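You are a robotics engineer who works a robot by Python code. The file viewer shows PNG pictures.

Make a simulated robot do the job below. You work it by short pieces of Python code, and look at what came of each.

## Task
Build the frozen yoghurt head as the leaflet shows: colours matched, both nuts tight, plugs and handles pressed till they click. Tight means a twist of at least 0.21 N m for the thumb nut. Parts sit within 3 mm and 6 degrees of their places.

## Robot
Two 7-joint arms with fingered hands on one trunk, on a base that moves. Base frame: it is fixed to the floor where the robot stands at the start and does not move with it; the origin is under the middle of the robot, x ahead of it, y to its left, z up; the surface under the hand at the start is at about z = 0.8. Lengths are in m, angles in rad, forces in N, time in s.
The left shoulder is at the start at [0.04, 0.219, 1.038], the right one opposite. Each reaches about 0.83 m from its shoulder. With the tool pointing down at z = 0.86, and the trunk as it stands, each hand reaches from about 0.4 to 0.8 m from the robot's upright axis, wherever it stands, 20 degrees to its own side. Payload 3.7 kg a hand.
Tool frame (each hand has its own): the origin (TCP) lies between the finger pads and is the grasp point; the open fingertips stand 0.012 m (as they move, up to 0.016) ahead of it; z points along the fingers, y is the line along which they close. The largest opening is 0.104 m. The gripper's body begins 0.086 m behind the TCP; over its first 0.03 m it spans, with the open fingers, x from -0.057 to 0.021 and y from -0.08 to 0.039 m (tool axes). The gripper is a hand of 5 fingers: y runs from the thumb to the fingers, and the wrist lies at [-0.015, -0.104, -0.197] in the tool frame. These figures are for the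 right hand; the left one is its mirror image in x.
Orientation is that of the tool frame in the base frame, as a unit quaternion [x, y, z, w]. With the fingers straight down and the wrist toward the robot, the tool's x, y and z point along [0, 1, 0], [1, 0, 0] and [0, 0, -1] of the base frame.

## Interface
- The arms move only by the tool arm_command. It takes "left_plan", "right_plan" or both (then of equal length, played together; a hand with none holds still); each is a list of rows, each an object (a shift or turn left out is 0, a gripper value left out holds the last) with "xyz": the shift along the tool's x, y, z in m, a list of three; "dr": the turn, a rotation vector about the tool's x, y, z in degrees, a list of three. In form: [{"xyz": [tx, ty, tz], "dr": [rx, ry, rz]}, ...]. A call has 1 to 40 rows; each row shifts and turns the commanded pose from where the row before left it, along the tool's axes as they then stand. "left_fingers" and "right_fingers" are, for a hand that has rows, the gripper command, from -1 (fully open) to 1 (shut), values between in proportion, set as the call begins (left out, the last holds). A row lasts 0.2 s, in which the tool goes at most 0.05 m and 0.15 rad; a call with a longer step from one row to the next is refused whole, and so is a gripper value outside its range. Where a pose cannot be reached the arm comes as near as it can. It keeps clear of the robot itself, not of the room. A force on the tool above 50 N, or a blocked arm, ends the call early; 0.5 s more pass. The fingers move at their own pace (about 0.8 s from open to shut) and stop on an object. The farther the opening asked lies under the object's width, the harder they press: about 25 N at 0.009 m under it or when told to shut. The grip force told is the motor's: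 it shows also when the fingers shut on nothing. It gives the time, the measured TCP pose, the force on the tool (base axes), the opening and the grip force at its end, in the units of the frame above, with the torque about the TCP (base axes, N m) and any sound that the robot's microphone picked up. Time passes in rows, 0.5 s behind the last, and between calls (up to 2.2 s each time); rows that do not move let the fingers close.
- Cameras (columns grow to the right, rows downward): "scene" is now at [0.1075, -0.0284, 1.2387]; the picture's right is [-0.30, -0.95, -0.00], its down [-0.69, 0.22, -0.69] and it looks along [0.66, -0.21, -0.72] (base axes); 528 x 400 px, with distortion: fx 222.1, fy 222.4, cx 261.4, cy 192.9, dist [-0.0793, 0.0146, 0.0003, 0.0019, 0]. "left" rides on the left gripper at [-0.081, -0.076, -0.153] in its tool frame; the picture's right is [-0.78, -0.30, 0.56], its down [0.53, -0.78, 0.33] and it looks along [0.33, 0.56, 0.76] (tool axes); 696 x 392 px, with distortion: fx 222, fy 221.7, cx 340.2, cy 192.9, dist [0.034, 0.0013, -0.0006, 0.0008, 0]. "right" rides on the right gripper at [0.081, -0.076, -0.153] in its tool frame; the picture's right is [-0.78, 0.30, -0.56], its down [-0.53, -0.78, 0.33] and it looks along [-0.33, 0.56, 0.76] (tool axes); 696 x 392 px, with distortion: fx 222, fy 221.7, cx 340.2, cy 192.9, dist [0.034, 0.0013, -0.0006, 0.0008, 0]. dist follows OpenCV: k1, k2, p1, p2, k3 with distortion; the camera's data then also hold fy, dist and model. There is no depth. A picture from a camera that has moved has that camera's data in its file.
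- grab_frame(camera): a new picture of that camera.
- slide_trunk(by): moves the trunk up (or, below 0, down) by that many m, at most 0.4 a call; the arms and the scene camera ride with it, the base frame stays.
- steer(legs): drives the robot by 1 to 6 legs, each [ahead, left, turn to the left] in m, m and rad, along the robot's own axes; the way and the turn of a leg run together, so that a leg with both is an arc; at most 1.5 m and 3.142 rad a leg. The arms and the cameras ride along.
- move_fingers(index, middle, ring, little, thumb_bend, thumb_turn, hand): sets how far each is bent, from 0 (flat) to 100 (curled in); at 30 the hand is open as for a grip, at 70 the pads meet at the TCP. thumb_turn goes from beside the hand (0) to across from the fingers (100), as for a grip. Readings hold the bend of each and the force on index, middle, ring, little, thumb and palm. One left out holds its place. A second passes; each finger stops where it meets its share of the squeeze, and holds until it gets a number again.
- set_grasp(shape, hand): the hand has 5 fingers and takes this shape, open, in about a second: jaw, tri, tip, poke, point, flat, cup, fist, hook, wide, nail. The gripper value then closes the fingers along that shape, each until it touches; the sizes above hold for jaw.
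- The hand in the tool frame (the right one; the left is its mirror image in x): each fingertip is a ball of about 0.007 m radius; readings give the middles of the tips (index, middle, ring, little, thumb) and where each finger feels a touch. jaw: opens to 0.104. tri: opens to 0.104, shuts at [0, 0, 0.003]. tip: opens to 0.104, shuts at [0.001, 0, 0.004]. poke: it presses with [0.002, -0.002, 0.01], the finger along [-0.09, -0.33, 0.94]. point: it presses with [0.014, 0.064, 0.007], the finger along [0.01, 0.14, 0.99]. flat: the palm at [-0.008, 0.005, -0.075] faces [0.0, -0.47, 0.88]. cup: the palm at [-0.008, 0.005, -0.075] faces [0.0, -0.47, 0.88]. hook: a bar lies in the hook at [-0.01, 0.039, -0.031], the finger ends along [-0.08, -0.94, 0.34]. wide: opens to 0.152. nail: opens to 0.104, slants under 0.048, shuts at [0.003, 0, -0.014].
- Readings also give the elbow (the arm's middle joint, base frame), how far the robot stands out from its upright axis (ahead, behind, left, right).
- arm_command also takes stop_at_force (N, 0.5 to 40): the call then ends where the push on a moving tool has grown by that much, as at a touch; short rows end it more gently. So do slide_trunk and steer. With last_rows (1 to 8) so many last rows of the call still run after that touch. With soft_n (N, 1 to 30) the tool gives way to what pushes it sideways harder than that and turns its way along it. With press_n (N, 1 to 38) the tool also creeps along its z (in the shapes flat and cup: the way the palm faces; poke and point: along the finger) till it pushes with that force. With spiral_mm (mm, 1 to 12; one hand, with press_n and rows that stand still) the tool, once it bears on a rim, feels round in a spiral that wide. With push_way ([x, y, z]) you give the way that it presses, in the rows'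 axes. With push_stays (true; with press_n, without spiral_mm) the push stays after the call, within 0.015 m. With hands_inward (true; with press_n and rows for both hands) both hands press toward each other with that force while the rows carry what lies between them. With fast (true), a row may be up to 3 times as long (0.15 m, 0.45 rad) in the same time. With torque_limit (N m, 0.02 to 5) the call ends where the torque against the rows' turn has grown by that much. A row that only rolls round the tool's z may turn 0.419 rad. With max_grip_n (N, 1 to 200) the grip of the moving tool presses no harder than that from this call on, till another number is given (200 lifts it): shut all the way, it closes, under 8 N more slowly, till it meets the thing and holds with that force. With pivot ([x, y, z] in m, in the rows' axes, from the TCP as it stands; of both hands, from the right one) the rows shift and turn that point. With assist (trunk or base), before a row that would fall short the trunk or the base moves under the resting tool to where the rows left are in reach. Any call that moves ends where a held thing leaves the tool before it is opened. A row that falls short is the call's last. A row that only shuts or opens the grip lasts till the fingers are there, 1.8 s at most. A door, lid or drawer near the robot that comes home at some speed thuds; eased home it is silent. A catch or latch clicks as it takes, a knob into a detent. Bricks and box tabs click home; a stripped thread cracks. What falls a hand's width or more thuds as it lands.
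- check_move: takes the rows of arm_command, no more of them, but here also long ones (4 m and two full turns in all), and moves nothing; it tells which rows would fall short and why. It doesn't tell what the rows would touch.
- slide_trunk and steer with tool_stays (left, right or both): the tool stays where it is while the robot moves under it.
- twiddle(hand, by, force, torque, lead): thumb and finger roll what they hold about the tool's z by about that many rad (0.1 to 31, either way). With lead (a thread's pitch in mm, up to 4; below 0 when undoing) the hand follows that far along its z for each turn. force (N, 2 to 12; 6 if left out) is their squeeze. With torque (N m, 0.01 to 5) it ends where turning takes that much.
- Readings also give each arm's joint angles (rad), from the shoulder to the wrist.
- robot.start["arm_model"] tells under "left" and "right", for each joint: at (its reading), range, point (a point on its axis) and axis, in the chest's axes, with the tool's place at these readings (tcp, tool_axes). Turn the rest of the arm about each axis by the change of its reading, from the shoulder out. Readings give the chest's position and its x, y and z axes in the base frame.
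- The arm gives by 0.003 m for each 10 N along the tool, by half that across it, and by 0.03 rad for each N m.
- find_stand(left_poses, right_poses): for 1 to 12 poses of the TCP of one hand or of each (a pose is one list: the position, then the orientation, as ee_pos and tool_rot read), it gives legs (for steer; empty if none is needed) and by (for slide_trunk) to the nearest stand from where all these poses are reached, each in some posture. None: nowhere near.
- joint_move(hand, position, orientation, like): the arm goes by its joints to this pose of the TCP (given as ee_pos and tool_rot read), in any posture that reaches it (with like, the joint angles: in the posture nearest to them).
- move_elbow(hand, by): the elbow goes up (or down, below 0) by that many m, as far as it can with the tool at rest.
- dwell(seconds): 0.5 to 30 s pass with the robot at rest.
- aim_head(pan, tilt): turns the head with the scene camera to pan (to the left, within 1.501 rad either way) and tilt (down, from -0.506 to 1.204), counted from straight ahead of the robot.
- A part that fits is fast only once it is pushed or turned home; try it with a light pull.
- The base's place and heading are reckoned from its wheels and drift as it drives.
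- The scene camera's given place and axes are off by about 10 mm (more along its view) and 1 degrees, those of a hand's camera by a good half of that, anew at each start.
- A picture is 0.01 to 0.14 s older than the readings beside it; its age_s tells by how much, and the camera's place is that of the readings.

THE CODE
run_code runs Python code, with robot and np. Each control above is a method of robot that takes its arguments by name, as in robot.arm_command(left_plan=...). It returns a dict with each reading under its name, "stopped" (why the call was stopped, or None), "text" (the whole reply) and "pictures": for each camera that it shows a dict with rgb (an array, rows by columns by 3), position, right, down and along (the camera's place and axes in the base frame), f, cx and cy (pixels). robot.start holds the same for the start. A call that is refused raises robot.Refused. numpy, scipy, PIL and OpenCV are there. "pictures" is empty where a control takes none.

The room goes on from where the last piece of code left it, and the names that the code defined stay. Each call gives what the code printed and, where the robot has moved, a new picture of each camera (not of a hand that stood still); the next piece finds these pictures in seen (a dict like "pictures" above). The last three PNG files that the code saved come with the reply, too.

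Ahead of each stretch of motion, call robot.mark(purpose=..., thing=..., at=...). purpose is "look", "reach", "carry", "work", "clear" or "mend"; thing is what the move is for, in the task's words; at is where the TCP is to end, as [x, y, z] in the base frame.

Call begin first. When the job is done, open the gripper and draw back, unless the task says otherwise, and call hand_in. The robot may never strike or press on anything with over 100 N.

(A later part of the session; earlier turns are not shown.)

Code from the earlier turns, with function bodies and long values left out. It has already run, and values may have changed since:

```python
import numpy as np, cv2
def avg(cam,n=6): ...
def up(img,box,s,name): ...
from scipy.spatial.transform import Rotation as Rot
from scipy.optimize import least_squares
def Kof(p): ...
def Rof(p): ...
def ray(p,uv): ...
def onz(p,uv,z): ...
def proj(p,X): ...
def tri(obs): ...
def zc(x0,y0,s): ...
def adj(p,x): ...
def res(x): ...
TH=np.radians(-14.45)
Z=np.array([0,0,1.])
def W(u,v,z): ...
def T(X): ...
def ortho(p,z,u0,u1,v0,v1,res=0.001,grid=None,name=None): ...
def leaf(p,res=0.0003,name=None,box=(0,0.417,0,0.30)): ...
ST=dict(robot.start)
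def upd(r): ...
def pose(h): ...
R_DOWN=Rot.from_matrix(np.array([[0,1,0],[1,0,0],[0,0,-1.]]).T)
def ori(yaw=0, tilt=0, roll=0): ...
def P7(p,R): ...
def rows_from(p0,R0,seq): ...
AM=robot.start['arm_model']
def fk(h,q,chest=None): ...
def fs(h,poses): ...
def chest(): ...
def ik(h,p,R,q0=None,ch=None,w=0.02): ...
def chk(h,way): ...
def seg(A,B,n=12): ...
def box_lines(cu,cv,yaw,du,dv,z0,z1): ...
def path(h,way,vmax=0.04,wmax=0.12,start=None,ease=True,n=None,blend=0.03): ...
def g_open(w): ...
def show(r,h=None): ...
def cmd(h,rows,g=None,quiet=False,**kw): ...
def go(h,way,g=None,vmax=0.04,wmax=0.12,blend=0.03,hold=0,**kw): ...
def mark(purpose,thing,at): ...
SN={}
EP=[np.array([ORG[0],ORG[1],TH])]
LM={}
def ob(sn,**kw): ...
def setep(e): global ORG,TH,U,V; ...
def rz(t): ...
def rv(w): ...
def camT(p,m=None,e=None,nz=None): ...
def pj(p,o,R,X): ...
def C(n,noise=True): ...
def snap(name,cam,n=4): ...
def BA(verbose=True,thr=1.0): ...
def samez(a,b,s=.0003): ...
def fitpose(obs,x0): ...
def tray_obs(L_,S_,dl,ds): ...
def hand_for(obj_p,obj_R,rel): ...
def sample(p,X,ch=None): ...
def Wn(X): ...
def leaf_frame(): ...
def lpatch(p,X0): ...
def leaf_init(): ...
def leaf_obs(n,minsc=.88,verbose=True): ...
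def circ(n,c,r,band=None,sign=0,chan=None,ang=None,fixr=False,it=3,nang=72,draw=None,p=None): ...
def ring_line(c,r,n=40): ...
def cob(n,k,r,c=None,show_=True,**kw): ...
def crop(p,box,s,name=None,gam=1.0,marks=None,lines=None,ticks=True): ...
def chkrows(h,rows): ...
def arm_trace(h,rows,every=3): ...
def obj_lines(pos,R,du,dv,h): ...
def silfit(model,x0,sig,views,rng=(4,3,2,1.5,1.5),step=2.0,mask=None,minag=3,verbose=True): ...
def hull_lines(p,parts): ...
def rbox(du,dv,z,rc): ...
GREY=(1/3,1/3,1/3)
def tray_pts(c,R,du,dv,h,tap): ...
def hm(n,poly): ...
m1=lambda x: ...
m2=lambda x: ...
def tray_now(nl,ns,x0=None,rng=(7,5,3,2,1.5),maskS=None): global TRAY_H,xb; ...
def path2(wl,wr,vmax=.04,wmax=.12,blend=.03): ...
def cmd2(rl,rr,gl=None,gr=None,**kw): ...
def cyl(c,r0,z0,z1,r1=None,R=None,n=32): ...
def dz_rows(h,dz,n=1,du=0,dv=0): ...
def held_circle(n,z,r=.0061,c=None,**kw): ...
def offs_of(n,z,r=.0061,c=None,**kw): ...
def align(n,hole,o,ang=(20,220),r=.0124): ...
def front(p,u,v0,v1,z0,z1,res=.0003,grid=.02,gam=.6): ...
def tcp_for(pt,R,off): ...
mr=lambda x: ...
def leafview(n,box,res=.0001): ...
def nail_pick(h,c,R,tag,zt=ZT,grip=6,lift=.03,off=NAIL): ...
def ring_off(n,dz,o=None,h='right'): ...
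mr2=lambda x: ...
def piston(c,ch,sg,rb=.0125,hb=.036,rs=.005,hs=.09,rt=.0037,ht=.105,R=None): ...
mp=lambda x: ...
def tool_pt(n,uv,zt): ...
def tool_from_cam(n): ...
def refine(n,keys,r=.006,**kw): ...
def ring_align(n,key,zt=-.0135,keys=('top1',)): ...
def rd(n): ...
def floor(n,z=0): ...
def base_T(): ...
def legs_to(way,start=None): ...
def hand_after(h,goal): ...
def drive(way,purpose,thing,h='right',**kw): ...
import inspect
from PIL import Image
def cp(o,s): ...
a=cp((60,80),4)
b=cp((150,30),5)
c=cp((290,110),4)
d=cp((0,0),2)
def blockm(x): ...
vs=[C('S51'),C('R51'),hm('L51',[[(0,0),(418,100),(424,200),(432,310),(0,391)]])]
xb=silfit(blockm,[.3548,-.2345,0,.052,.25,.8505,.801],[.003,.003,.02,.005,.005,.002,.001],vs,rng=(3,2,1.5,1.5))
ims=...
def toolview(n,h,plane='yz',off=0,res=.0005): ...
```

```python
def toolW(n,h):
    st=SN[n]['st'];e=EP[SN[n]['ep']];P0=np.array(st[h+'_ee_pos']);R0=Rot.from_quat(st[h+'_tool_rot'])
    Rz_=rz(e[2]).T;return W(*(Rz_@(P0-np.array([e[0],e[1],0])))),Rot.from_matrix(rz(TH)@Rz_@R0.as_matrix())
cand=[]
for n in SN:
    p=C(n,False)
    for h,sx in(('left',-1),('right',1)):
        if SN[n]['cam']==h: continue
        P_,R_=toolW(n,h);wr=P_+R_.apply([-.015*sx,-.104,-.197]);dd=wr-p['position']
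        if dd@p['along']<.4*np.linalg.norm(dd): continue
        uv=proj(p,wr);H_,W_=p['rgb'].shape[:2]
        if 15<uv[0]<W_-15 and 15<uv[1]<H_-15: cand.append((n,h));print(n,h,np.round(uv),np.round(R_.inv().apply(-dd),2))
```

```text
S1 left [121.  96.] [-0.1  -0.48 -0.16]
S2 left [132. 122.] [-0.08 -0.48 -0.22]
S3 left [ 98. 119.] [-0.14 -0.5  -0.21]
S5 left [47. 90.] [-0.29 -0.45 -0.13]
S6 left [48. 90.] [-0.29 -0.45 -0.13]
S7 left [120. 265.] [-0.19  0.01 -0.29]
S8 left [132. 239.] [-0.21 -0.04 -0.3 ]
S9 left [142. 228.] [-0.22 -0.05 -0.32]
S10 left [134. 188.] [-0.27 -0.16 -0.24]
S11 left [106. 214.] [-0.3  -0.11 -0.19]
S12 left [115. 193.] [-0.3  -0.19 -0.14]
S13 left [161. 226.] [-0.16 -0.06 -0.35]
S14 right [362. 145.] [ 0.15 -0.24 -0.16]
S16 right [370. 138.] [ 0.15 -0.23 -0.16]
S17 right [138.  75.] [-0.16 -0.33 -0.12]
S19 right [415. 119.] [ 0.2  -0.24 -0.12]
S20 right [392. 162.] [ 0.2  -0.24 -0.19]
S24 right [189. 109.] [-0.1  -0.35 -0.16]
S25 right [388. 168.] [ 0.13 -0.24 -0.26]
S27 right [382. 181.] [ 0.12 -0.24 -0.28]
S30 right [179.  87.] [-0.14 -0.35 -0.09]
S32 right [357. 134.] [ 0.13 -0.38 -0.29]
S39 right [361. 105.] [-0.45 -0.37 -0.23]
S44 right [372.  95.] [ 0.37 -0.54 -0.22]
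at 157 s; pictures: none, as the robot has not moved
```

```python
HS=[((-.015,-.104,-.197),.05),((-.015,-.083,-.168),.042),((-.015,-.062,-.141),.037),((-.015,-.045,-.118),.034),((-.015,-.02,-.1),.033),((-.03,.01,-.088),.027),((-.003,.01,-.088),.027),((-.035,.04,-.07),.02),((0,.04,-.07),.022),((.002,-.035,-.068),.024),((.081,-.076,-.153),.033),((.05,-.075,-.158),.018)]
def sph_lines(p,c,r):
    d=c-p['position'];d/=np.linalg.norm(d);e=np.cross(d,Z);e/=np.linalg.norm(e);f=np.cross(d,e);t=np.linspace(0,2*np.pi,30);return c+r*(np.outer(np.cos(t),e)+np.outer(np.sin(t),f))
ims=[]
for n,h in[('S7','left'),('S13','left'),('S20','right'),('S27','right'),('S24','right'),('S44','right')]:
    p=C(n,False);P_,R_=toolW(n,h);sx=1 if h=='right' else -1
    L=[sph_lines(p,P_+R_.apply(np.array(c_)*[sx,1,1]),r_) for c_,r_ in HS[:4]+HS[10:11]]
    uv=proj(p,P_+R_.apply([0,-.08,-.16]));x0=int(np.clip(uv[0]-110,0,528-220));y0=int(np.clip(uv[1]-110,0,400-220))
    ims.append(crop(p,(x0,y0,x0+220,y0+220),2,None,gam=.6,lines=L,ticks=False))
Image.fromarray(np.vstack([np.hstack(ims[:3]),np.hstack(ims[3:])])).save('/tmp/a.png')
```

```text
at 157 s; pictures: a.png
```

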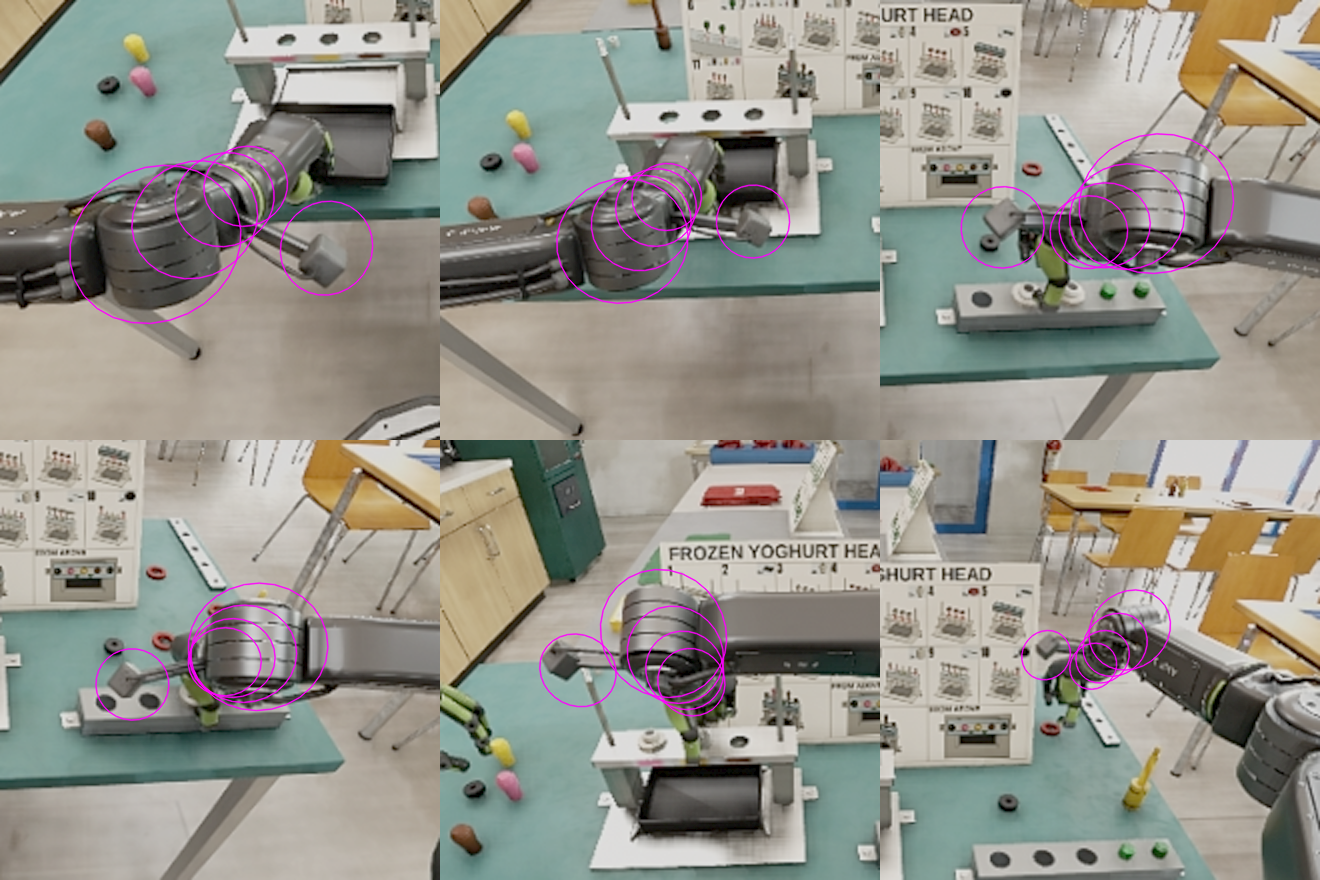

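```python
def swivel(h,q):
    t,Rm,pts=fk(h,q);s=pts[1];w=pts[5];e=pts[3];n=(w-s)/np.linalg.norm(w-s);dn=-Z+n*n[2];dn/=np.linalg.norm(dn);out=np.cross(dn,n)*(1 if h=='right' else -1)
    if out[1]*(-1 if h=='right' else 1)<0: out=-out
    d=e-s;return np.degrees(np.arctan2(d@out,d@dn)),np.linalg.norm(w-s),w-s
last={}
for n in SN:
    st=SN[n]['st']
    for h in('left','right'):
        q=np.array(st[h+'_joint angles'])
        if h in last and np.abs(q-last[h]).max()<.25: continue
        last[h]=q;sw,dd,ws=swivel(h,q);print(n,h,'sw %.0f d %.2f'%(sw,dd),np.round(ws,2),np.round(q,2),'chest z %.3f'%st['chest position'][2])
print(ST['chest position'],ST['chest axes'],ST.get('trunk'))
print([k for k in ST])
```

```text
S0 left sw 102 d 0.37 [ 0.14 -0.13  0.31] [ 2.31  0.48 -1.09  1.98  1.88 -2.01  1.59] chest z 1.037
S0 right sw 55 d 0.39 [ 0.25 -0.09  0.28] [ 1.86  1.05 -0.86  1.91 -1.61  2.01 -2.35] chest z 1.037
L1 left sw 99 d 0.53 [ 0.51 -0.11  0.05] [ 1.74  0.35 -1.7   1.18  1.22 -1.18  1.01] chest z 1.037
L5 left sw 93 d 0.53 [0.52 0.01 0.08] [ 1.76  0.58 -1.63  1.19  1.35 -1.12  0.6 ] chest z 1.039
L7 left sw 89 d 0.25 [ 0.22 -0.11 -0.05] [ 1.44  0.68 -1.68  2.43  0.4  -1.29  1.37] chest z 1.040
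L9 left sw 87 d 0.32 [ 0.29 -0.13 -0.07] [ 1.39  0.62 -1.62  2.17  0.41 -1.14  1.33] chest z 1.041
L10 left sw 91 d 0.36 [ 0.34 -0.12 -0.03] [ 1.53  0.6  -1.62  2.    0.91 -1.02  1.08] chest z 1.041
L12 left sw 91 d 0.34 [ 0.32 -0.1  -0.01] [ 1.56  0.68 -1.6   2.11  1.24 -1.08  1.07] chest z 1.040
L13 left sw 90 d 0.34 [ 0.29 -0.15 -0.08] [ 1.42  0.52 -1.69  2.1   0.27 -1.27  1.52] chest z 1.043
R14 left sw 85 d 0.51 [0.48 0.18 0.03] [ 1.57  0.96 -1.46  1.28  2.34 -1.03 -1.01] chest z 1.048
R14 right sw 83 d 0.25 [ 0.24 -0.01  0.05] [ 1.52  1.14 -1.29  2.44 -2.05  1.7  -1.69] chest z 1.048
R17 right sw 99 d 0.50 [0.41 0.27 0.11] [ 1.85  0.08 -1.59  1.33 -1.99  1.58 -1.66] chest z 1.039
R19 right sw 83 d 0.25 [ 0.23 -0.06  0.09] [ 1.84  1.37 -1.46  2.42 -1.88  1.6  -1.88] chest z 1.038
R21a right sw 90 d 0.24 [ 0.23 -0.06  0.  ] [ 1.6   1.41 -1.6   2.48 -2.2   1.41 -1.77] chest z 1.038
R23 right sw 97 d 0.47 [0.41 0.21 0.09] [ 1.8   0.28 -1.59  1.53 -1.99  1.58 -1.66] chest z 1.039
R25 right sw 93 d 0.24 [ 0.23 -0.06  0.01] [ 1.96  1.39 -1.95  2.47 -2.22  1.63 -1.93] chest z 1.036
R30 right sw 114 d 0.47 [0.41 0.21 0.09] [ 2.    0.22 -1.86  1.51 -1.82  1.62 -1.76] chest z 1.036
R32 right sw 103 d 0.38 [ 0.36 -0.11 -0.02] [ 1.96  1.16 -2.11  1.94 -2.22  1.28 -2.07] chest z 1.036
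R35 right sw 112 d 0.47 [0.41 0.21 0.08] [ 1.96  0.23 -1.84  1.52 -1.86  1.64 -1.76] chest z 1.036
R39 right sw 109 d 0.52 [ 0.48 -0.2  -0.02] [ 1.84  0.95 -2.08  1.26 -1.95  1.56 -1.21] chest z 1.036
R42 right sw 110 d 0.47 [0.41 0.21 0.08] [ 1.94  0.25 -1.81  1.53 -1.86  1.42 -1.58] chest z 1.036
R44 right sw 97 d 0.58 [ 0.52 -0.26 -0.01] [ 1.61  0.84 -1.71  0.79 -1.56  0.87 -3.  ] chest z 1.037
R47 right sw 106 d 0.50 [0.42 0.26 0.08] [ 1.86  0.09 -1.72  1.35 -1.91  1.48 -1.61] chest z 1.038
S49 left sw 90 d 0.30 [ 0.22 -0.    0.21] [ 2.34  1.04 -1.57  2.24  1.42 -1.37  1.11] chest z 1.038
S49 right sw 92 d 0.30 [0.2  0.04 0.22] [ 2.26  0.93 -1.42  2.25 -1.75  1.62 -1.83] chest z 1.038
[0.3672, -0.9181, 1.0382] [[0.5619, 0.8272, -0.0008], [-0.8272, 0.5619, 0.0001], [0.0005, 0.0007, 1.0]] None
['stopped', 'text', 'time', 'left_ee_pos', 'left_tool_rot', 'left_force', 'left_moment', 'left_grip_width', 'left_gripper_force', 'left_shape', 'left_bend', 'left_finger forces', 'left_fingertips', 'left_joint angles', 'left_elbow', 'right_ee_pos', 'right_tool_rot', 'right_force', 'right_moment', 'right_grip_width', 'right_gripper_force', 'right_shape', 'right_bend', 'right_finger forces', 'right_fingertips', 'right_joint angles', 'right_elbow', 'trunk travel left (down, up)', 'robot x, y, heading', 'stands out', 'chest position', 'chest axes', 'head pan, tilt', 'pictures', 'arm_model', "left joints allow a turn about the tool's z of", 'stopped in row 2 (left hand)', 'left_mean force', 'right_mean force', 'left_touch', 'stopped in row 5 (left hand)', 'stopped in row 14 (left hand)', "right joints allow a turn about the tool's z of", 'right_touch', 'stopped in row 6 (right hand)', 'stopped in row 4 (right hand)', 'stopped in row 5 (right hand)', 'stopped in row 7 (right hand)']
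at 157 s; pictures: none, as the robot has not moved
```

```python
from scipy.spatial import cKDTree
def quad(A,B,D,st=.005):
    A,B,D=map(np.array,(A,B,D));n=max(2,int(np.linalg.norm(B-A)/st));m=max(2,int(np.linalg.norm(D-A)/st));s,t=np.meshgrid(np.linspace(0,1,n),np.linspace(0,1,m));return A+s.reshape(-1,1)*(B-A)+t.reshape(-1,1)*(D-A)
def trg(A,B,D,st=.005):
    A,B,D=map(np.array,(A,B,D));s,t=np.meshgrid(np.linspace(0,1,60),np.linspace(0,1,60));k=(s+t<=1).ravel();return (A+s.reshape(-1,1)*(B-A)+t.reshape(-1,1)*(D-A))[k]
def cylp(u,v,r,z0,z1): 
    a,z=np.meshgrid(np.linspace(0,2*np.pi,12,endpoint=False),np.arange(z0,z1+.002,.003));return np.c_[u+r*np.cos(a).ravel(),v+r*np.sin(a).ravel(),z.ravel()]
def boxp(u0,u1,v0,v1,z0,z1,st=.004): return np.r_[quad((u0,v0,z1),(u1,v0,z1),(u0,v1,z1),st),quad((u0,v0,z0),(u1,v0,z0),(u0,v0,z1),st),quad((u0,v1,z0),(u1,v1,z0),(u0,v1,z1),st),quad((u0,v0,z0),(u0,v1,z0),(u0,v0,z1),st),quad((u1,v0,z0),(u1,v1,z0),(u1,v0,z1),st)]
print('strut top?',T(tri([(C('S51'),a(680,350)),(C('R51'),d(268,122))])[0]), 'far strut foot',T(onz(C('R51'),b(222,352),.803)))
LEAF=np.r_[quad((.112,-.355,.8),(.110,.066,.8),(.265,-.355,1.064)),quad((.115,-.355,.8),(.113,.066,.8),(.268,-.355,1.063)),quad((.112,-.355,.804),(.112,.066,.804),(.303,-.355,.804)),
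  trg((.115,-.266,.8),(.295,-.266,.8),(.245,-.266,1.025)),trg((.115,-.022,.8),(.295,-.022,.8),(.245,-.022,1.025))]
OBST={'leaf':cKDTree(LEAF),'studs':cKDTree(np.r_[cylp(-.0047,.1094,.004,.9,1.012),cylp(-.0038,-.1064,.004,.9,1.012)]),
      'block0':cKDTree(boxp(.327,.383,-.359,-.109,.8,.851)),'table':cKDTree(quad((-.19,-.54,.801),(.41,-.54,.801),(-.19,.54,.801),.008))}
def chest_at(b,dz=0):
    hd=np.radians(b[2])+TH;return W(b[0],b[1],1.038+dz),rz(hd)
def iks(h,p,R,ch,sw=95,q0=None):
    c,Rc=ch;pc=Rc.T@(p-c);Rt=Rc.T@R.as_matrix();rg=np.array(AM[h]['range'])
    if q0 is None: q0=np.array([1.8,.7,-1.6,1.6,-1.8,1.4,-1.7]) if h=='right' else np.array([1.8,.7,-1.6,1.6,1.4,-1.2,1.1])
    def f(q):
        t,Rm,_=fk(h,q);return np.r_[(t-pc)*10,Rot.from_matrix(Rm@Rt.T).as_rotvec()*2,(swivel(h,q)[0]-sw)*.0005]
    s=least_squares(f,np.clip(q0,rg[:,0]+.01,rg[:,1]-.01),bounds=(rg[:,0],rg[:,1]),xtol=1e-5,ftol=1e-5);t,Rm,pts=fk(h,s.x)
    return s.x,np.linalg.norm(s.fun[:6])/10,[Rc@x+c for x in pts]
HS[10]=((.085,-.08,-.159),.027)
def hand_sph(h,p,R,w=.07,shape='jaw'):
    sx=np.array([1 if h=='right' else -1,1,1]);S=list(HS);y=w/2+.007
    S+=[((0,-y,.004),.008),((0,-y-.008,-.015),.011),((0,-y*.5-.03,-.04),.013)]
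    for x,z in((.006,.006),(-.011,.006),(-.028,.002),(-.043,-.015)) if shape=='jaw' else ((.009,.006),(-.009,.006)):
        S+=[((x,y,z),.008),((x,y*.8+.018,z-.02),.010),((x,y*.5+.035,-.045),.011)]
    if shape!='jaw': S+=[((-.03,.02,-.035),.016),((-.045,.02,-.04),.014)]
    return np.array([T(p+R.apply(np.array(c_)*sx)) for c_,r_ in S]),np.array([r_ for c_,r_ in S])
def clear(cs,rs,keys):
    out={}
    for k in keys:
        dd=OBST[k].query(cs)[0]-rs;i=dd.argmin();out[k]=(round(float(dd[i]),3),int(i))
    return out
def arm_sph(pts): return np.array([T(pts[5]+(pts[3]-pts[5])*t) for t in np.linspace(.1,1,12)]),np.r_[[.043]*9,.05,.06,.06]
def oriB(yaw,tilt,roll): return Rot.from_euler('z',TH+np.radians(yaw))*Rot.from_euler('x',np.radians(roll))*Rot.from_euler('y',-np.radians(tilt))*R_DOWN
print('check lean',np.round(T(W(0,0,0)+oriB(0,0,30).apply([0,0,-1])),2))
b0=base_T();b0=(b0[0],b0[1],np.degrees(b0[2]))
for roll in(15,25,32):
  for tilt in(-10,-15,-20,-25):
    R=oriB(0,tilt,roll);p=W(.355,-.232,.832);cs,rs=hand_sph('right',p,R)
    q,e,pts=iks('right',p,R,chest_at(b0));ca,ra=arm_sph(pts)
    cs2,_=hand_sph('right',W(-.004,.004,.93),R,.056)
    print(roll,tilt,clear(cs,rs,['leaf','table']),clear(cs[:12],rs[:12],['block0']),'arm',clear(ca,ra,['leaf']),'e %.3f'%e,np.round(q,2),clear(cs2,rs,['studs']))
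```

```text
strut top? [ 0.2368 -0.2749  0.9773] far strut foot [ 0.2906 -0.0157  0.803 ]
check lean [ 0.   -0.5   0.87]
15 -10 {'leaf': (-0.018, 0), 'table': (0.007, 21)} {'block0': (0.02, 7)} arm {'leaf': (-0.002, 0)} e 0.000 [ 1.59 -0.16 -1.65  0.66 -2.03  1.55 -1.  ] {'studs': (0.033, 5)}
15 -15 {'leaf': (-0.005, 0), 'table': (0.004, 21)} {'block0': (0.02, 7)} arm {'leaf': (0.012, 0)} e 0.000 [ 1.6  -0.1  -1.65  0.71 -1.95  1.5  -1.02] {'studs': (0.034, 4)}
15 -20 {'leaf': (0.011, 0), 'table': (0.001, 21)} {'block0': (0.02, 7)} arm {'leaf': (0.028, 0)} e 0.000 [ 1.61 -0.06 -1.65  0.74 -1.87  1.45 -1.04] {'studs': (0.036, 4)}
15 -25 {'leaf': (0.029, 0), 'table': (-0.002, 21)} {'block0': (0.021, 7)} arm {'leaf': (0.046, 0)} e 0.000 [ 1.61 -0.01 -1.65  0.76 -1.79  1.4  -1.08] {'studs': (0.036, 3)}
25 -10 {'leaf': (-0.011, 0), 'table': (0.004, 21)} {'block0': (0.012, 7)} arm {'leaf': (0.009, 0)} e 0.000 [ 1.58 -0.01 -1.66  0.98 -2.15  1.49 -0.75] {'studs': (0.017, 4)}
25 -15 {'leaf': (0.003, 0), 'table': (-0.0, 21)} {'block0': (0.014, 7)} arm {'leaf': (0.023, 0)} e 0.000 [ 1.59  0.04 -1.66  1.02 -2.08  1.43 -0.77] {'studs': (0.015, 3)}
25 -20 {'leaf': (0.018, 0), 'table': (-0.004, 21)} {'block0': (0.015, 5)} arm {'leaf': (0.038, 0)} e 0.000 [ 1.59  0.09 -1.66  1.05 -2.01  1.36 -0.8 ] {'studs': (0.014, 3)}
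25 -25 {'leaf': (0.028, 13), 'table': (-0.006, 21)} {'block0': (0.014, 5)} arm {'leaf': (0.054, 0)} e 0.000 [ 1.6   0.13 -1.66  1.06 -1.94  1.29 -0.85] {'studs': (0.015, 3)}
32 -10 {'leaf': (-0.004, 0), 'table': (0.001, 21)} {'block0': (0.008, 7)} arm {'leaf': (0.022, 0)} e 0.000 [ 1.56  0.05 -1.68  1.14 -2.25  1.46 -0.6 ] {'studs': (0.006, 3)}
32 -15 {'leaf': (0.01, 0), 'table': (-0.002, 21)} {'block0': (0.008, 5)} arm {'leaf': (0.036, 0)} e 0.000 [ 1.57  0.11 -1.67  1.17 -2.2   1.38 -0.62] {'studs': (0.001, 3)}
32 -20 {'leaf': (0.024, 13), 'table': (-0.004, 21)} {'block0': (0.007, 5)} arm {'leaf': (0.05, 0)} e 0.000 [ 1.57  0.15 -1.67  1.2  -2.14  1.3  -0.66] {'studs': (-0.002, 3)}
32 -25 {'leaf': (0.026, 13), 'table': (-0.004, 21)} {'block0': (0.007, 5)} arm {'leaf': (0.066, 0)} e 0.000 [ 1.58  0.2  -1.67  1.22 -2.08  1.22 -0.7 ] {'studs': (-0.001, 3)}
at 157 s; pictures: none, as the robot has not moved
```

```python
import time;t0=time.time()
def base_ok(b):
    u,v=b[:2];du=max(-.19-u,0,u-.41);dv=max(-.54-v,0,v-.54);d1=np.hypot(du,dv);d2=min(np.hypot(u-x,v-y) for x in(-.15,.37) for y in(-.5,.5))
    d3=np.hypot(max(.42-u,0),max(-.37-v,0,v-.5));return d1>=.25 and d2>=.30 and d3>=.3
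def sh(h,b,dz): c_,Rc=chest_at(b,dz);return c_+Rc@np.array([.039,.218*(1 if h=='left' else -1),0])
def elbow_pts(h,p,R,b,dz,sw):
    sx=1 if h=='right' else -1;w=p+R.apply([-.015*sx,-.104,-.197]);s=sh(h,b,dz);d=np.linalg.norm(w-s)
    if d>.585 or d<.25: return None,d
    n=(w-s)/d;dn=-Z+n*n[2];dn/=np.linalg.norm(dn);out=np.cross(n,dn)*(-1 if h=='right' else 1)
    if (np.cross(n,out)[2]>0)!=(h=='left'): out=-out
    l1,l2=.318,.294;x=(d*d+l1*l1-l2*l2)/2/d;r=np.sqrt(l1*l1-x*x);e=s+n*x+r*(np.cos(np.radians(sw))*dn+np.sin(np.radians(sw))*out)
    return [s,s,s,e,e,w],d
t_,Rm,pts=fk('right',ST['right_joint angles']);print(np.linalg.norm(pts[3]-pts[1]),np.linalg.norm(pts[5]-pts[3]))
res=[]
Rb=oriB(0,-20,25);pb=W(.355,-.232,.836)
for u in np.arange(.2,.75,.05):
 for v in np.arange(-.85,-.62,.025):
  if not base_ok((u,v)): continue
  for hd in range(50,125,10):
   for dz in(0,.1,.19):
    bb=(u,v,hd);pr,dr=elbow_pts('right',pb,Rb,bb,dz,95)
    best=None
    for yaw,tilt in((90,0),(105,0),(120,0),(90,15),(105,15),(120,15),(90,25),(105,25)):
        R=ori(yaw,tilt);p=W(.3805,-.0638,.885);cl=[]
        for sw in(80,110):
            pl,dl=elbow_pts('left',p,R,bb,dz,sw)
            if pl is None: break
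            cl.append(clear(*arm_sph(pl),['leaf'])['leaf'][0])
        if len(cl)==2 and (best is None or min(cl)-tilt*.001>best[0]): best=(min(cl)-tilt*.001,min(cl),yaw,tilt,round(dl,3))
    if best: res.append((best,np.round(bb,3),dz,round(dr,3)))
print(time.time()-t0)
res.sort(key=lambda r:-r[0][0])
print('both');[print(r) for r in [r for r in res if r[3]<=.58][:12]]
print('any');[print(r) for r in res[:8]];
```

```text
0.3178061342539338 0.29348391373824406
9.262417316436768
both
((0.056999999999999995, 0.072, 120, 15, np.float64(0.58)), array([  0.65,  -0.7 , 120.  ]), 0.1, np.float64(0.551))
((0.056999999999999995, 0.072, 120, 15, np.float64(0.576)), array([  0.65 ,  -0.675, 120.   ]), 0.19, np.float64(0.567))
((0.054000000000000006, 0.069, 120, 15, np.float64(0.573)), array([  0.65,  -0.7 , 120.  ]), 0, np.float64(0.541))
((0.053000000000000005, 0.068, 120, 15, np.float64(0.55)), array([  0.7  ,  -0.675, 120.   ]), 0, np.float64(0.578))
((0.033999999999999996, 0.059, 105, 25, np.float64(0.574)), array([  0.65 ,  -0.725, 120.   ]), 0.1, np.float64(0.562))
((0.033999999999999996, 0.059, 105, 25, np.float64(0.576)), array([  0.65,  -0.7 , 120.  ]), 0.19, np.float64(0.576))
((0.032, 0.047, 120, 15, np.float64(0.555)), array([  0.65 ,  -0.675, 120.   ]), 0.1, np.float64(0.542))
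((0.031, 0.031, 120, 0, np.float64(0.578)), array([  0.65,  -0.7 , 110.  ]), 0, np.float64(0.574))
((0.031, 0.046, 120, 15, np.float64(0.548)), array([  0.65 ,  -0.675, 120.   ]), 0, np.float64(0.531))
((0.028999999999999998, 0.054, 105, 25, np.float64(0.562)), array([  0.65 ,  -0.725, 120.   ]), 0, np.float64(0.551))
((0.023, 0.038, 120, 15, np.float64(0.571)), array([  0.6  ,  -0.725, 110.   ]), 0.1, np.float64(0.553))
((0.022, 0.047, 105, 25, np.float64(0.575)), array([  0.6  ,  -0.775, 110.   ]), 0, np.float64(0.569))
any
((0.086, 0.086, 120, 0, np.float64(0.576)), array([ 0.7 , -0.85, 60.  ]), 0.19, np.float64(0.851))
((0.08, 0.08, 120, 0, np.float64(0.578)), array([ 0.7  , -0.825, 70.   ]), 0.19, np.float64(0.816))
((0.079, 0.094, 120, 15, np.float64(0.585)), array([ 0.7  , -0.825, 90.   ]), 0, np.float64(0.743))
((0.078, 0.078, 120, 0, np.float64(0.556)), array([ 0.7 , -0.85, 50.  ]), 0.19, np.float64(0.865))
((0.076, 0.076, 120, 0, np.float64(0.585)), array([  0.7  ,  -0.725, 100.   ]), 0.19, np.float64(0.69))
((0.076, 0.091, 120, 15, np.float64(0.582)), array([  0.7,  -0.7, 120. ]), 0.1, np.float64(0.597))
((0.075, 0.09, 120, 15, np.float64(0.58)), array([ 0.7 , -0.85, 80.  ]), 0.1, np.float64(0.793))
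((0.075, 0.09, 120, 15, np.float64(0.579)), array([  0.7  ,  -0.675, 120.   ]), 0.19, np.float64(0.611))
at 157 s; pictures: none, as the robot has not moved
```

```python
OBST['box']=cKDTree(boxp(.56,.70,-.28,-.10,.8,.89))
print('black box',T(tri([(C('S51'),d(652,376)),(C('L51'),d(1023,238)),(C('R51'),d(576,401))])[0]) if False else '', T(onz(C('S51'),d(648,377),.8)),T(onz(C('S51'),d(707,366),.8)),T(onz(C('S51'),d(620,347),.8)))
print('grey corner',T(onz(C('S51'),d(610,441),.8)),'grey far edge',T(onz(C('S51'),d(1040,341),.8)))
for bb in[(.67,-.68,118),(.68,-.67,120),(.66,-.69,112)]:
    ch=chest_at(bb)
    for sw in(85,110):
        q,e,pts=iks('right',pb,Rb,ch,sw,q0=[1.6,.1,-1.66,1.05,-2,1.4,-.8]);print(bb,'R',np.round(q,2),'e %.4f'%e,'d %.3f'%np.linalg.norm(pts[5]-pts[1]),np.round(T(pts[3]),2))
        for yaw,tilt in((120,10),(130,10)):
            R=ori(yaw,tilt);p=W(.3805,-.0638,.883);q,e,pts=iks('left',p,R,ch,sw);print('   L',yaw,np.round(q,2),'e %.4f'%e,'d %.3f'%np.linalg.norm(pts[5]-pts[1]),clear(*arm_sph(pts),['leaf']),clear(*hand_sph('left',p,R,.04,'tri'),['leaf','block0']))
def sweep(way,keys=('leaf',),extra=None,n=8):
    cur=base_T();Sx=[]
    for h in('left','right'):
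        p,R=pose(h);cs,rs=hand_sph(h,p,R,ST[h+'_grip_width'],'jaw');t_,Rm,pts=fk(h,ST[h+'_joint angles']);c_,Rc=chest();ca,ra=arm_sph([Rc@x+c_ for x in pts]);Sx.append((np.r_[cs,ca],np.r_[rs,ra]))
    if extra is not None: Sx.append(extra)
    loc=[((c_-np.r_[cur[:2],0])@rz(cur[2]),r_) for c_,r_ in Sx]
    for L in legs_to(way):
        for t in np.linspace(0,1,n+1)[1:]:
            th=L[2]*t;Vm=np.eye(2) if abs(th)<1e-6 else np.array([[np.sin(th),-(1-np.cos(th))],[1-np.cos(th),np.sin(th)]])/th
            b_=np.r_[cur[:2]+rz(cur[2])[:2,:2]@(Vm@(np.array(L[:2])*t)),cur[2]+th]
            print(np.round(b_[:2],2),round(np.degrees(b_[2])),base_ok(b_),[clear(c_@rz(b_[2]).T+np.r_[b_[:2],0],r_,keys) for c_,r_ in loc])
        cur=b_
sweep([(.53,-.82,98),(.67,-.68,118)],n=6)
```

```text
black box  [ 0.5574 -0.2425  0.8   ] [ 0.6771 -0.2411  0.8   ] [ 0.5509 -0.1453  0.8   ]
grey corner [ 0.4303 -0.365   0.8   ] grey far edge [ 1.4578 -0.3505  0.8   ]
(0.67, -0.68, 118) R [ 1.52 -0.24 -1.51  0.97 -2.06  1.95  0.11] e 0.0000 d 0.558 [ 0.62 -0.32  1.02]
   L 120 [ 1.56  0.01 -1.48  0.96  0.8  -1.21  1.09] e 0.0000 d 0.559 {'leaf': (0.048, 10)} {'leaf': (0.063, 7), 'block0': (0.026, 12)}
   L 130 [ 1.57 -0.08 -1.48  0.87  0.75 -1.32  1.22] e 0.0000 d 0.571 {'leaf': (0.057, 10)} {'leaf': (0.066, 7), 'block0': (0.029, 12)}
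(0.67, -0.68, 118) R [ 1.72 -0.27 -1.85  0.97 -1.66  1.74  0.17] e 0.0000 d 0.558 [ 0.61 -0.33  1.08]
   L 120 [ 1.76 -0.01 -1.87  0.96  1.13 -1.04  1.23] e 0.0000 d 0.559 {'leaf': (0.054, 10)} {'leaf': (0.063, 7), 'block0': (0.026, 12)}
   L 130 [ 1.74 -0.09 -1.86  0.87  1.1  -1.17  1.34] e 0.0000 d 0.571 {'leaf': (0.062, 10)} {'leaf': (0.066, 7), 'block0': (0.029, 12)}
(0.68, -0.67, 120) R [ 1.52 -0.24 -1.51  0.98 -2.04  1.96  0.15] e 0.0000 d 0.558 [ 0.62 -0.31  1.02]
   L 120 [ 1.56  0.   -1.48  0.98  0.81 -1.2   1.08] e 0.0000 d 0.558 {'leaf': (0.051, 10)} {'leaf': (0.063, 7), 'block0': (0.026, 12)}
   L 130 [ 1.57 -0.08 -1.48  0.89  0.75 -1.31  1.21] e 0.0000 d 0.568 {'leaf': (0.06, 10)} {'leaf': (0.066, 7), 'block0': (0.029, 12)}
(0.68, -0.67, 120) R [ 1.72 -0.26 -1.85  0.98 -1.64  1.76  0.21] e 0.0000 d 0.558 [ 0.61 -0.32  1.08]
   L 120 [ 1.76 -0.02 -1.87  0.98  1.13 -1.03  1.22] e 0.0000 d 0.557 {'leaf': (0.057, 10)} {'leaf': (0.063, 7), 'block0': (0.026, 12)}
   L 130 [ 1.75 -0.1  -1.86  0.89  1.1  -1.16  1.34] e 0.0000 d 0.568 {'leaf': (0.065, 10)} {'leaf': (0.066, 7), 'block0': (0.029, 12)}
(0.66, -0.69, 112) R [ 1.52 -0.36 -1.51  0.85 -2.09  1.9   0.01] e 0.0000 d 0.573 [ 0.62 -0.35  1.02]
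   L 120 [ 1.56  0.13 -1.48  1.06  0.78 -1.27  1.16] e 0.0000 d 0.547 {'leaf': (0.03, 10)} {'leaf': (0.063, 7), 'block0': (0.026, 12)}
   L 130 [ 1.56  0.05 -1.48  0.97  0.73 -1.38  1.28] e 0.0000 d 0.558 {'leaf': (0.036, 10)} {'leaf': (0.066, 7), 'block0': (0.029, 12)}
(0.66, -0.69, 112) R [ 1.7  -0.38 -1.85  0.85 -1.68  1.72  0.07] e 0.0000 d 0.573 [ 0.61 -0.36  1.07]
   L 120 [ 1.77  0.11 -1.88  1.06  1.1  -1.08  1.3 ] e 0.0000 d 0.546 {'leaf': (0.037, 10)} {'leaf': (0.063, 7), 'block0': (0.026, 12)}
   L 130 [ 1.76  0.03 -1.88  0.97  1.08 -1.21  1.42] e 0.0000 d 0.558 {'leaf': (0.043, 10)} {'leaf': (0.066, 7), 'block0': (0.029, 12)}
[ 0.21 -0.86] 76 True [{'leaf': (0.106, 15)}, {'leaf': (0.244, 15)}]
[ 0.28 -0.86] 80 True [{'leaf': (0.087, 15)}, {'leaf': (0.265, 15)}]
[ 0.34 -0.86] 85 True [{'leaf': (0.071, 15)}, {'leaf': (0.288, 15)}]
[ 0.41 -0.85] 89 True [{'leaf': (0.062, 15)}, {'leaf': (0.312, 15)}]
[ 0.47 -0.84] 94 True [{'leaf': (0.059, 18)}, {'leaf': (0.335, 15)}]
[ 0.53 -0.82] 98 True [{'leaf': (0.062, 21)}, {'leaf': (0.36, 15)}]
[ 0.56 -0.8 ] 101 True [{'leaf': (0.059, 21)}, {'leaf': (0.36, 15)}]
[ 0.58 -0.78] 105 True [{'leaf': (0.057, 21)}, {'leaf': (0.358, 15)}]
[ 0.61 -0.76] 108 True [{'leaf': (0.054, 21)}, {'leaf': (0.356, 16)}]
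[ 0.63 -0.73] 111 True [{'leaf': (0.051, 21)}, {'leaf': (0.351, 16)}]
[ 0.65 -0.71] 115 True [{'leaf': (0.049, 21)}, {'leaf': (0.346, 16)}]
[ 0.67 -0.68] 118 True [{'leaf': (0.047, 21)}, {'leaf': (0.338, 16)}]
at 157 s; pictures: none, as the robot has not moved
```

```python
def trace(h,rows,keys,w=.07,shape='jaw',every=1,extra=None,start=None,q=None):
    p,R=start or pose(h);q=np.array(ST[h+'_joint angles']) if q is None else q;ch=chest();sw=swivel(h,q)[0]
    for i,rw in enumerate(rows):
        p=p+R.apply(rw.get('xyz',[0,0,0]));R=R*Rot.from_rotvec(np.radians(rw.get('dr',[0,0,0])))
        if i%every and i<len(rows)-1: continue
        q,e,pts=iks(h,p,R,ch,sw,q);cs,rs=hand_sph(h,p,R,w,shape);ca,ra=arm_sph(pts);cs,rs=np.r_[cs,ca],np.r_[rs,ra]
        if extra is not None: ce,re=extra(p,R);cs,rs=np.r_[cs,ce],np.r_[rs,re]
        print(i,np.round(T(p),3),np.round(q,2),'e %.3f'%e,clear(cs,rs,keys))
Rb=oriB(-.3,-18,25);gB=np.array([.3555,-.232,.837])
way=[(W(.42,-.33,.99),Rot.concatenate([pose('right')[1],Rb]).mean([.25,.75])),(W(.378,-.262,.895),Rb)]
rows=path('right',way,blend=.05);trace('right',rows,['leaf','block0'],w=.085)
print(chkrows('right',rows))
rows2=path('right',[(W(.357,-.240,.862),Rb),(W(*gB),Rb)],vmax=.012,start=way[-1],blend=.01);trace('right',rows2,['leaf','block0','table'],w=.085,start=way[-1],q=np.array([1.6,.1,-1.66,1.05,-2,1.4,-.8]))
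print(chkrows('right',rows+rows2))
```

```text
0 [ 0.442 -0.515  1.094] [ 2.21  0.9  -1.42  2.23 -1.78  1.63 -1.77] e 0.000 {'leaf': (0.214, 15), 'block0': (0.276, 15)}
1 [ 0.439 -0.492  1.082] [ 2.13  0.84 -1.41  2.18 -1.84  1.67 -1.66] e 0.000 {'leaf': (0.204, 15), 'block0': (0.257, 15)}
2 [ 0.437 -0.47   1.069] [ 2.07  0.78 -1.41  2.13 -1.89  1.7  -1.56] e 0.000 {'leaf': (0.196, 15), 'block0': (0.239, 15)}
3 [ 0.434 -0.448  1.057] [ 2.02  0.73 -1.42  2.06 -1.93  1.71 -1.46] e 0.000 {'leaf': (0.179, 12), 'block0': (0.221, 15)}
4 [ 0.431 -0.426  1.044] [ 1.97  0.67 -1.44  1.98 -1.96  1.72 -1.36] e 0.000 {'leaf': (0.157, 13), 'block0': (0.2, 12)}
5 [ 0.429 -0.403  1.031] [ 1.94  0.62 -1.45  1.9  -1.98  1.71 -1.27] e 0.000 {'leaf': (0.137, 13), 'block0': (0.179, 12)}
6 [ 0.426 -0.381  1.019] [ 1.9   0.56 -1.47  1.81 -1.98  1.7  -1.19] e 0.000 {'leaf': (0.12, 13), 'block0': (0.161, 12)}
7 [ 0.423 -0.356  1.004] [ 1.87  0.5  -1.49  1.7  -1.99  1.68 -1.11] e 0.000 {'leaf': (0.108, 13), 'block0': (0.144, 12)}
8 [ 0.417 -0.333  0.986] [ 1.83  0.44 -1.5   1.6  -1.99  1.66 -1.03] e 0.000 {'leaf': (0.101, 14), 'block0': (0.128, 12)}
9 [ 0.409 -0.313  0.965] [ 1.79  0.38 -1.52  1.5  -2.    1.63 -0.96] e 0.000 {'leaf': (0.094, 1), 'block0': (0.11, 12)}
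10 [ 0.398 -0.294  0.939] [ 1.75  0.32 -1.54  1.41 -2.01  1.6  -0.88] e 0.000 {'leaf': (0.069, 1), 'block0': (0.084, 21)}
11 [ 0.385 -0.273  0.91 ] [ 1.7   0.24 -1.56  1.29 -2.02  1.55 -0.82] e 0.000 {'leaf': (0.039, 0), 'block0': (0.051, 21)}
12 [ 0.378 -0.262  0.895] [ 1.67  0.2  -1.57  1.23 -2.02  1.52 -0.79] e 0.000 {'leaf': (0.027, 0), 'block0': (0.037, 21)}
every row is in reach
right fingertips at the last pose, as now bent (base frame): [[0.773, -0.417, 0.898], [0.745, -0.437, 0.932], [0.739, -0.454, 0.934], [0.736, -0.466, 0.935], [0.715, -0.409, 0.916]]
0 [ 0.375 -0.259  0.891] [ 1.69  0.18 -1.62  1.21 -1.98  1.49 -0.78] e 0.000 {'leaf': (0.022, 0), 'block0': (0.032, 21), 'table': (0.055, 21)}
1 [ 0.37  -0.253  0.882] [ 1.68  0.16 -1.63  1.17 -1.99  1.47 -0.78] e 0.000 {'leaf': (0.014, 0), 'block0': (0.025, 18), 'table': (0.046, 21)}
2 [ 0.364 -0.247  0.873] [ 1.66  0.13 -1.63  1.14 -2.    1.46 -0.78] e 0.000 {'leaf': (0.008, 0), 'block0': (0.018, 18), 'table': (0.037, 21)}
3 [ 0.359 -0.242  0.864] [ 1.65  0.1  -1.64  1.1  -2.01  1.44 -0.79] e 0.000 {'leaf': (0.003, 0), 'block0': (0.013, 18), 'table': (0.028, 21)}
4 [ 0.357 -0.237  0.854] [ 1.63  0.08 -1.65  1.06 -2.02  1.42 -0.79] e 0.000 {'leaf': (0.003, 0), 'block0': (0.011, 15), 'table': (0.018, 21)}
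5 [ 0.356 -0.234  0.843] [ 1.61  0.07 -1.65  1.04 -2.03  1.4  -0.79] e 0.000 {'leaf': (0.007, 0), 'block0': (0.01, 18), 'table': (0.006, 21)}
6 [ 0.356 -0.232  0.837] [ 1.6   0.06 -1.66  1.02 -2.03  1.39 -0.8 ] e 0.000 {'leaf': (0.009, 0), 'block0': (0.01, 18), 'table': (0.001, 21)}
every row is in reach
right fingertips at the last pose, as now bent (base frame): [[0.76, -0.382, 0.84], [0.731, -0.401, 0.874], [0.726, -0.419, 0.876], [0.722, -0.431, 0.877], [0.702, -0.374, 0.858]]
at 157 s; pictures: scene
```

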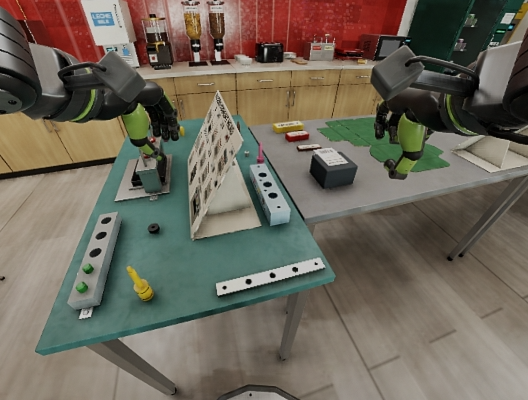

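```python
Rh=oriB(-.3,-25,25)
way=[(W(.42,-.33,.99),Rot.concatenate([pose('right')[1],Rh]).mean([.25,.75])),(W(.372,-.262,.893),Rh)]
rows=path('right',way,blend=.05)
rows2=path('right',[(W(.358,-.243,.863),oriB(-.3,-24,25)),(W(*gB),Rb)],vmax=.012,start=way[-1],blend=.01);trace('right',rows2,['leaf','block0','table'],w=.082,start=way[-1],q=np.array([1.6,.1,-1.66,1.05,-2,1.4,-.8]))
mark('reach','head block',W(*gB))
upd(robot.set_grasp(shape='jaw',hand='right'))
r=go('right',way,g=g_open(.082),blend=.05,max_grip_n=200)
print(ST['right_fingertips'],ST['right_joint angles'],T(ST['right_elbow']))
snap('R52','right');snap('S52','scene');snap('L52','left')
BL=lambda:box_lines(xb[0],xb[1],np.degrees(xb[2]),xb[3],xb[4],xb[6],xb[5])
crop(C('R52'),(100,0,600,392),2,'/tmp/a.png',lines=BL());
```

```text
0 [ 0.37  -0.259  0.889] [ 1.7   0.23 -1.63  1.22 -1.89  1.39 -0.82] e 0.000 {'leaf': (0.043, 0), 'block0': (0.022, 18), 'table': (0.048, 21)}
1 [ 0.366 -0.254  0.88 ] [ 1.68  0.21 -1.63  1.19 -1.9   1.38 -0.82] e 0.000 {'leaf': (0.036, 0), 'block0': (0.016, 18), 'table': (0.04, 21)}
2 [ 0.362 -0.248  0.871] [ 1.66  0.18 -1.64  1.16 -1.92  1.37 -0.82] e 0.000 {'leaf': (0.03, 0), 'block0': (0.012, 15), 'table': (0.031, 21)}
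3 [ 0.359 -0.243  0.862] [ 1.65  0.15 -1.64  1.12 -1.93  1.36 -0.82] e 0.000 {'leaf': (0.025, 0), 'block0': (0.009, 15), 'table': (0.022, 21)}
4 [ 0.357 -0.238  0.852] [ 1.63  0.12 -1.65  1.09 -1.97  1.37 -0.81] e 0.000 {'leaf': (0.016, 0), 'block0': (0.009, 18), 'table': (0.014, 21)}
5 [ 0.356 -0.234  0.842] [ 1.61  0.08 -1.66  1.05 -2.01  1.38 -0.8 ] e 0.000 {'leaf': (0.011, 0), 'block0': (0.008, 18), 'table': (0.006, 21)}
6 [ 0.356 -0.232  0.837] [ 1.6   0.06 -1.66  1.02 -2.03  1.39 -0.8 ] e 0.000 {'leaf': (0.009, 0), 'block0': (0.008, 18), 'table': (0.001, 21)}
right T [ 0.3724 -0.262   0.8918] F [-0.2, -0.6, -0.1] M [0.02, -0.02, -0.05] w 0.0846 gf 0.0 ff [0.0, 0.0, 0.1, 0.0, 0.0, 0.1]
stopped: None | time: 162.0 | right joints allow a turn about the tool's z of: [0.873, -3.142]
[[0.0062, 0.0484, 0.0042], [-0.0113, 0.0481, 0.0035], [-0.0278, 0.0486, 0.0003], [-0.0418, 0.0498, -0.0153], [0.0003, -0.0483, 0.0026]] [1.689, 0.243, -1.597, 1.243, -1.906, 1.415, -0.824] [ 0.5296 -0.6146  1.0759]
/tmp/a.png origin 100 0 scale 2
at 162 s; pictures: scene, right, a.png
```

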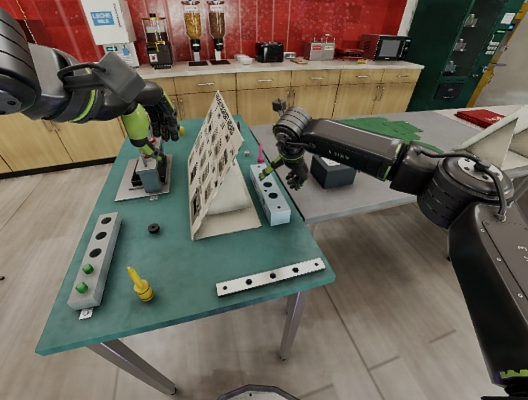

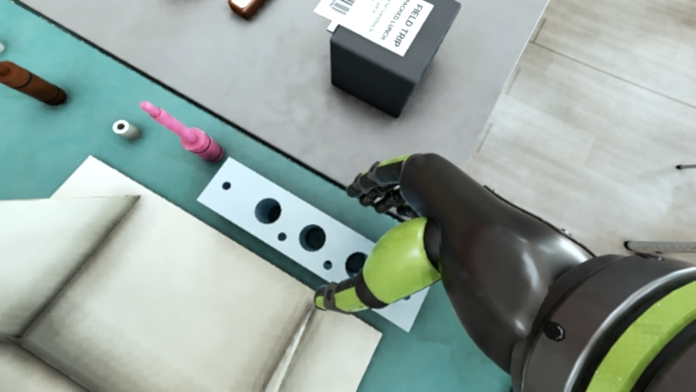

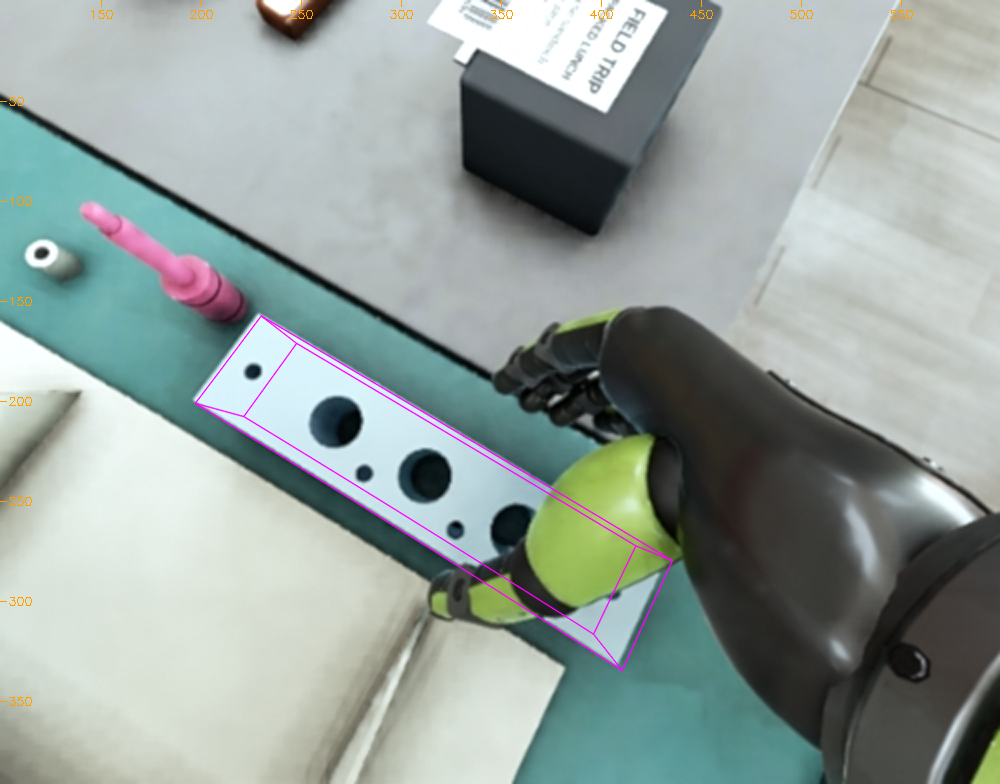

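```python
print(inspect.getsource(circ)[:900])
for k,r_ in(('kH1',.0048),('kB1',.0135),('kB2',.0135),('kP1',.0045),('kP2',.0045)):
    cc=LM[k].copy();cc[2]=.851;cob('R52',k,r_,c=cc,sign=1,band=.003)
e=cp((100,0),2);ob('R52',spacer2=e(42,253),ptop=e(89,210))
BA(False)
for k in['kH1','kB1','kB2','kB3','kH2','kP1','kP2','ptop','spacer2']: print(k,np.round(LM[k],4))
PINK=(1,-1.2,.2)
vs=[C('R52'),hm('R51',[[(205,110),(240,126),(240,140),(200,140)]]),C('S51')]
xp=silfit(lambda x:piston((x[0],x[1],x[2]),PINK,-1,rb=.0128,hb=.044,rs=.00575,hs=.092,rt=.0035,ht=.106),[.3805,-.064,.801],[.004,.004,.001],vs)
ims=[crop(C('R52'),(125,85,245,175),6,None,lines=hull_lines(C('R52'),piston(xp,PINK,-1,rb=.0128,hb=.044,rs=.00575,hs=.092,rt=.0035,ht=.106))),crop(C('R52'),(240,180,360,270),6,None,gam=.5)]
Image.fromarray(np.hstack(ims)).save('/tmp/a.png')
```

```text
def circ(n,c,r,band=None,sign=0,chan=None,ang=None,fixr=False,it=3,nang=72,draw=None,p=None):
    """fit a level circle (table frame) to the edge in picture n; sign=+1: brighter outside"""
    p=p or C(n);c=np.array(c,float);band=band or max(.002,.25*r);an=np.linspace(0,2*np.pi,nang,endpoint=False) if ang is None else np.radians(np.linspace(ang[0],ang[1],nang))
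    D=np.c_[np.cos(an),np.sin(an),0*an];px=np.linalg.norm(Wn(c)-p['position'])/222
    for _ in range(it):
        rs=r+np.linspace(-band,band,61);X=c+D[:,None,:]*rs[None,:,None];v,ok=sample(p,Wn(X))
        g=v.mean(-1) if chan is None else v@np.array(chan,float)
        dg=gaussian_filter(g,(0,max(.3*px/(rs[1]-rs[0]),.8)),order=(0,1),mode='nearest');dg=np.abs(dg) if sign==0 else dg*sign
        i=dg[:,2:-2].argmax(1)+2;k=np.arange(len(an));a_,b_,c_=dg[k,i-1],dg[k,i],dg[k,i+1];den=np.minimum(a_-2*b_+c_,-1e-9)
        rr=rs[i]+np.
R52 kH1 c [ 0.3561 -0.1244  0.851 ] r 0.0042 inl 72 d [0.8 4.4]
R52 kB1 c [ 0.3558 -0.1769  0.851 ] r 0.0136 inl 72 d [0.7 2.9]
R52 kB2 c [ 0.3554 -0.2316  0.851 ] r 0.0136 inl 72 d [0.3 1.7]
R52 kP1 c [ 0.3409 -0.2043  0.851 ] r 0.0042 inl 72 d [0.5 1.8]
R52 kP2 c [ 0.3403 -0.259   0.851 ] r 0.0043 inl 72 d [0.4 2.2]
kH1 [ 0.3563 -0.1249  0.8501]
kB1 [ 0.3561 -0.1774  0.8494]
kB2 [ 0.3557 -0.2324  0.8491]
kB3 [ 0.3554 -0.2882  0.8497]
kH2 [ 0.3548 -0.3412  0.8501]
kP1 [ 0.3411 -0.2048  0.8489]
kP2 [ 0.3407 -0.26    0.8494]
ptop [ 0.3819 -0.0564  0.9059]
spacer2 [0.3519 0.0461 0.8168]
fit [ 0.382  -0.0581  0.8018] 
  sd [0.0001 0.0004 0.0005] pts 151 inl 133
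at 162 s; pictures: a.png
```

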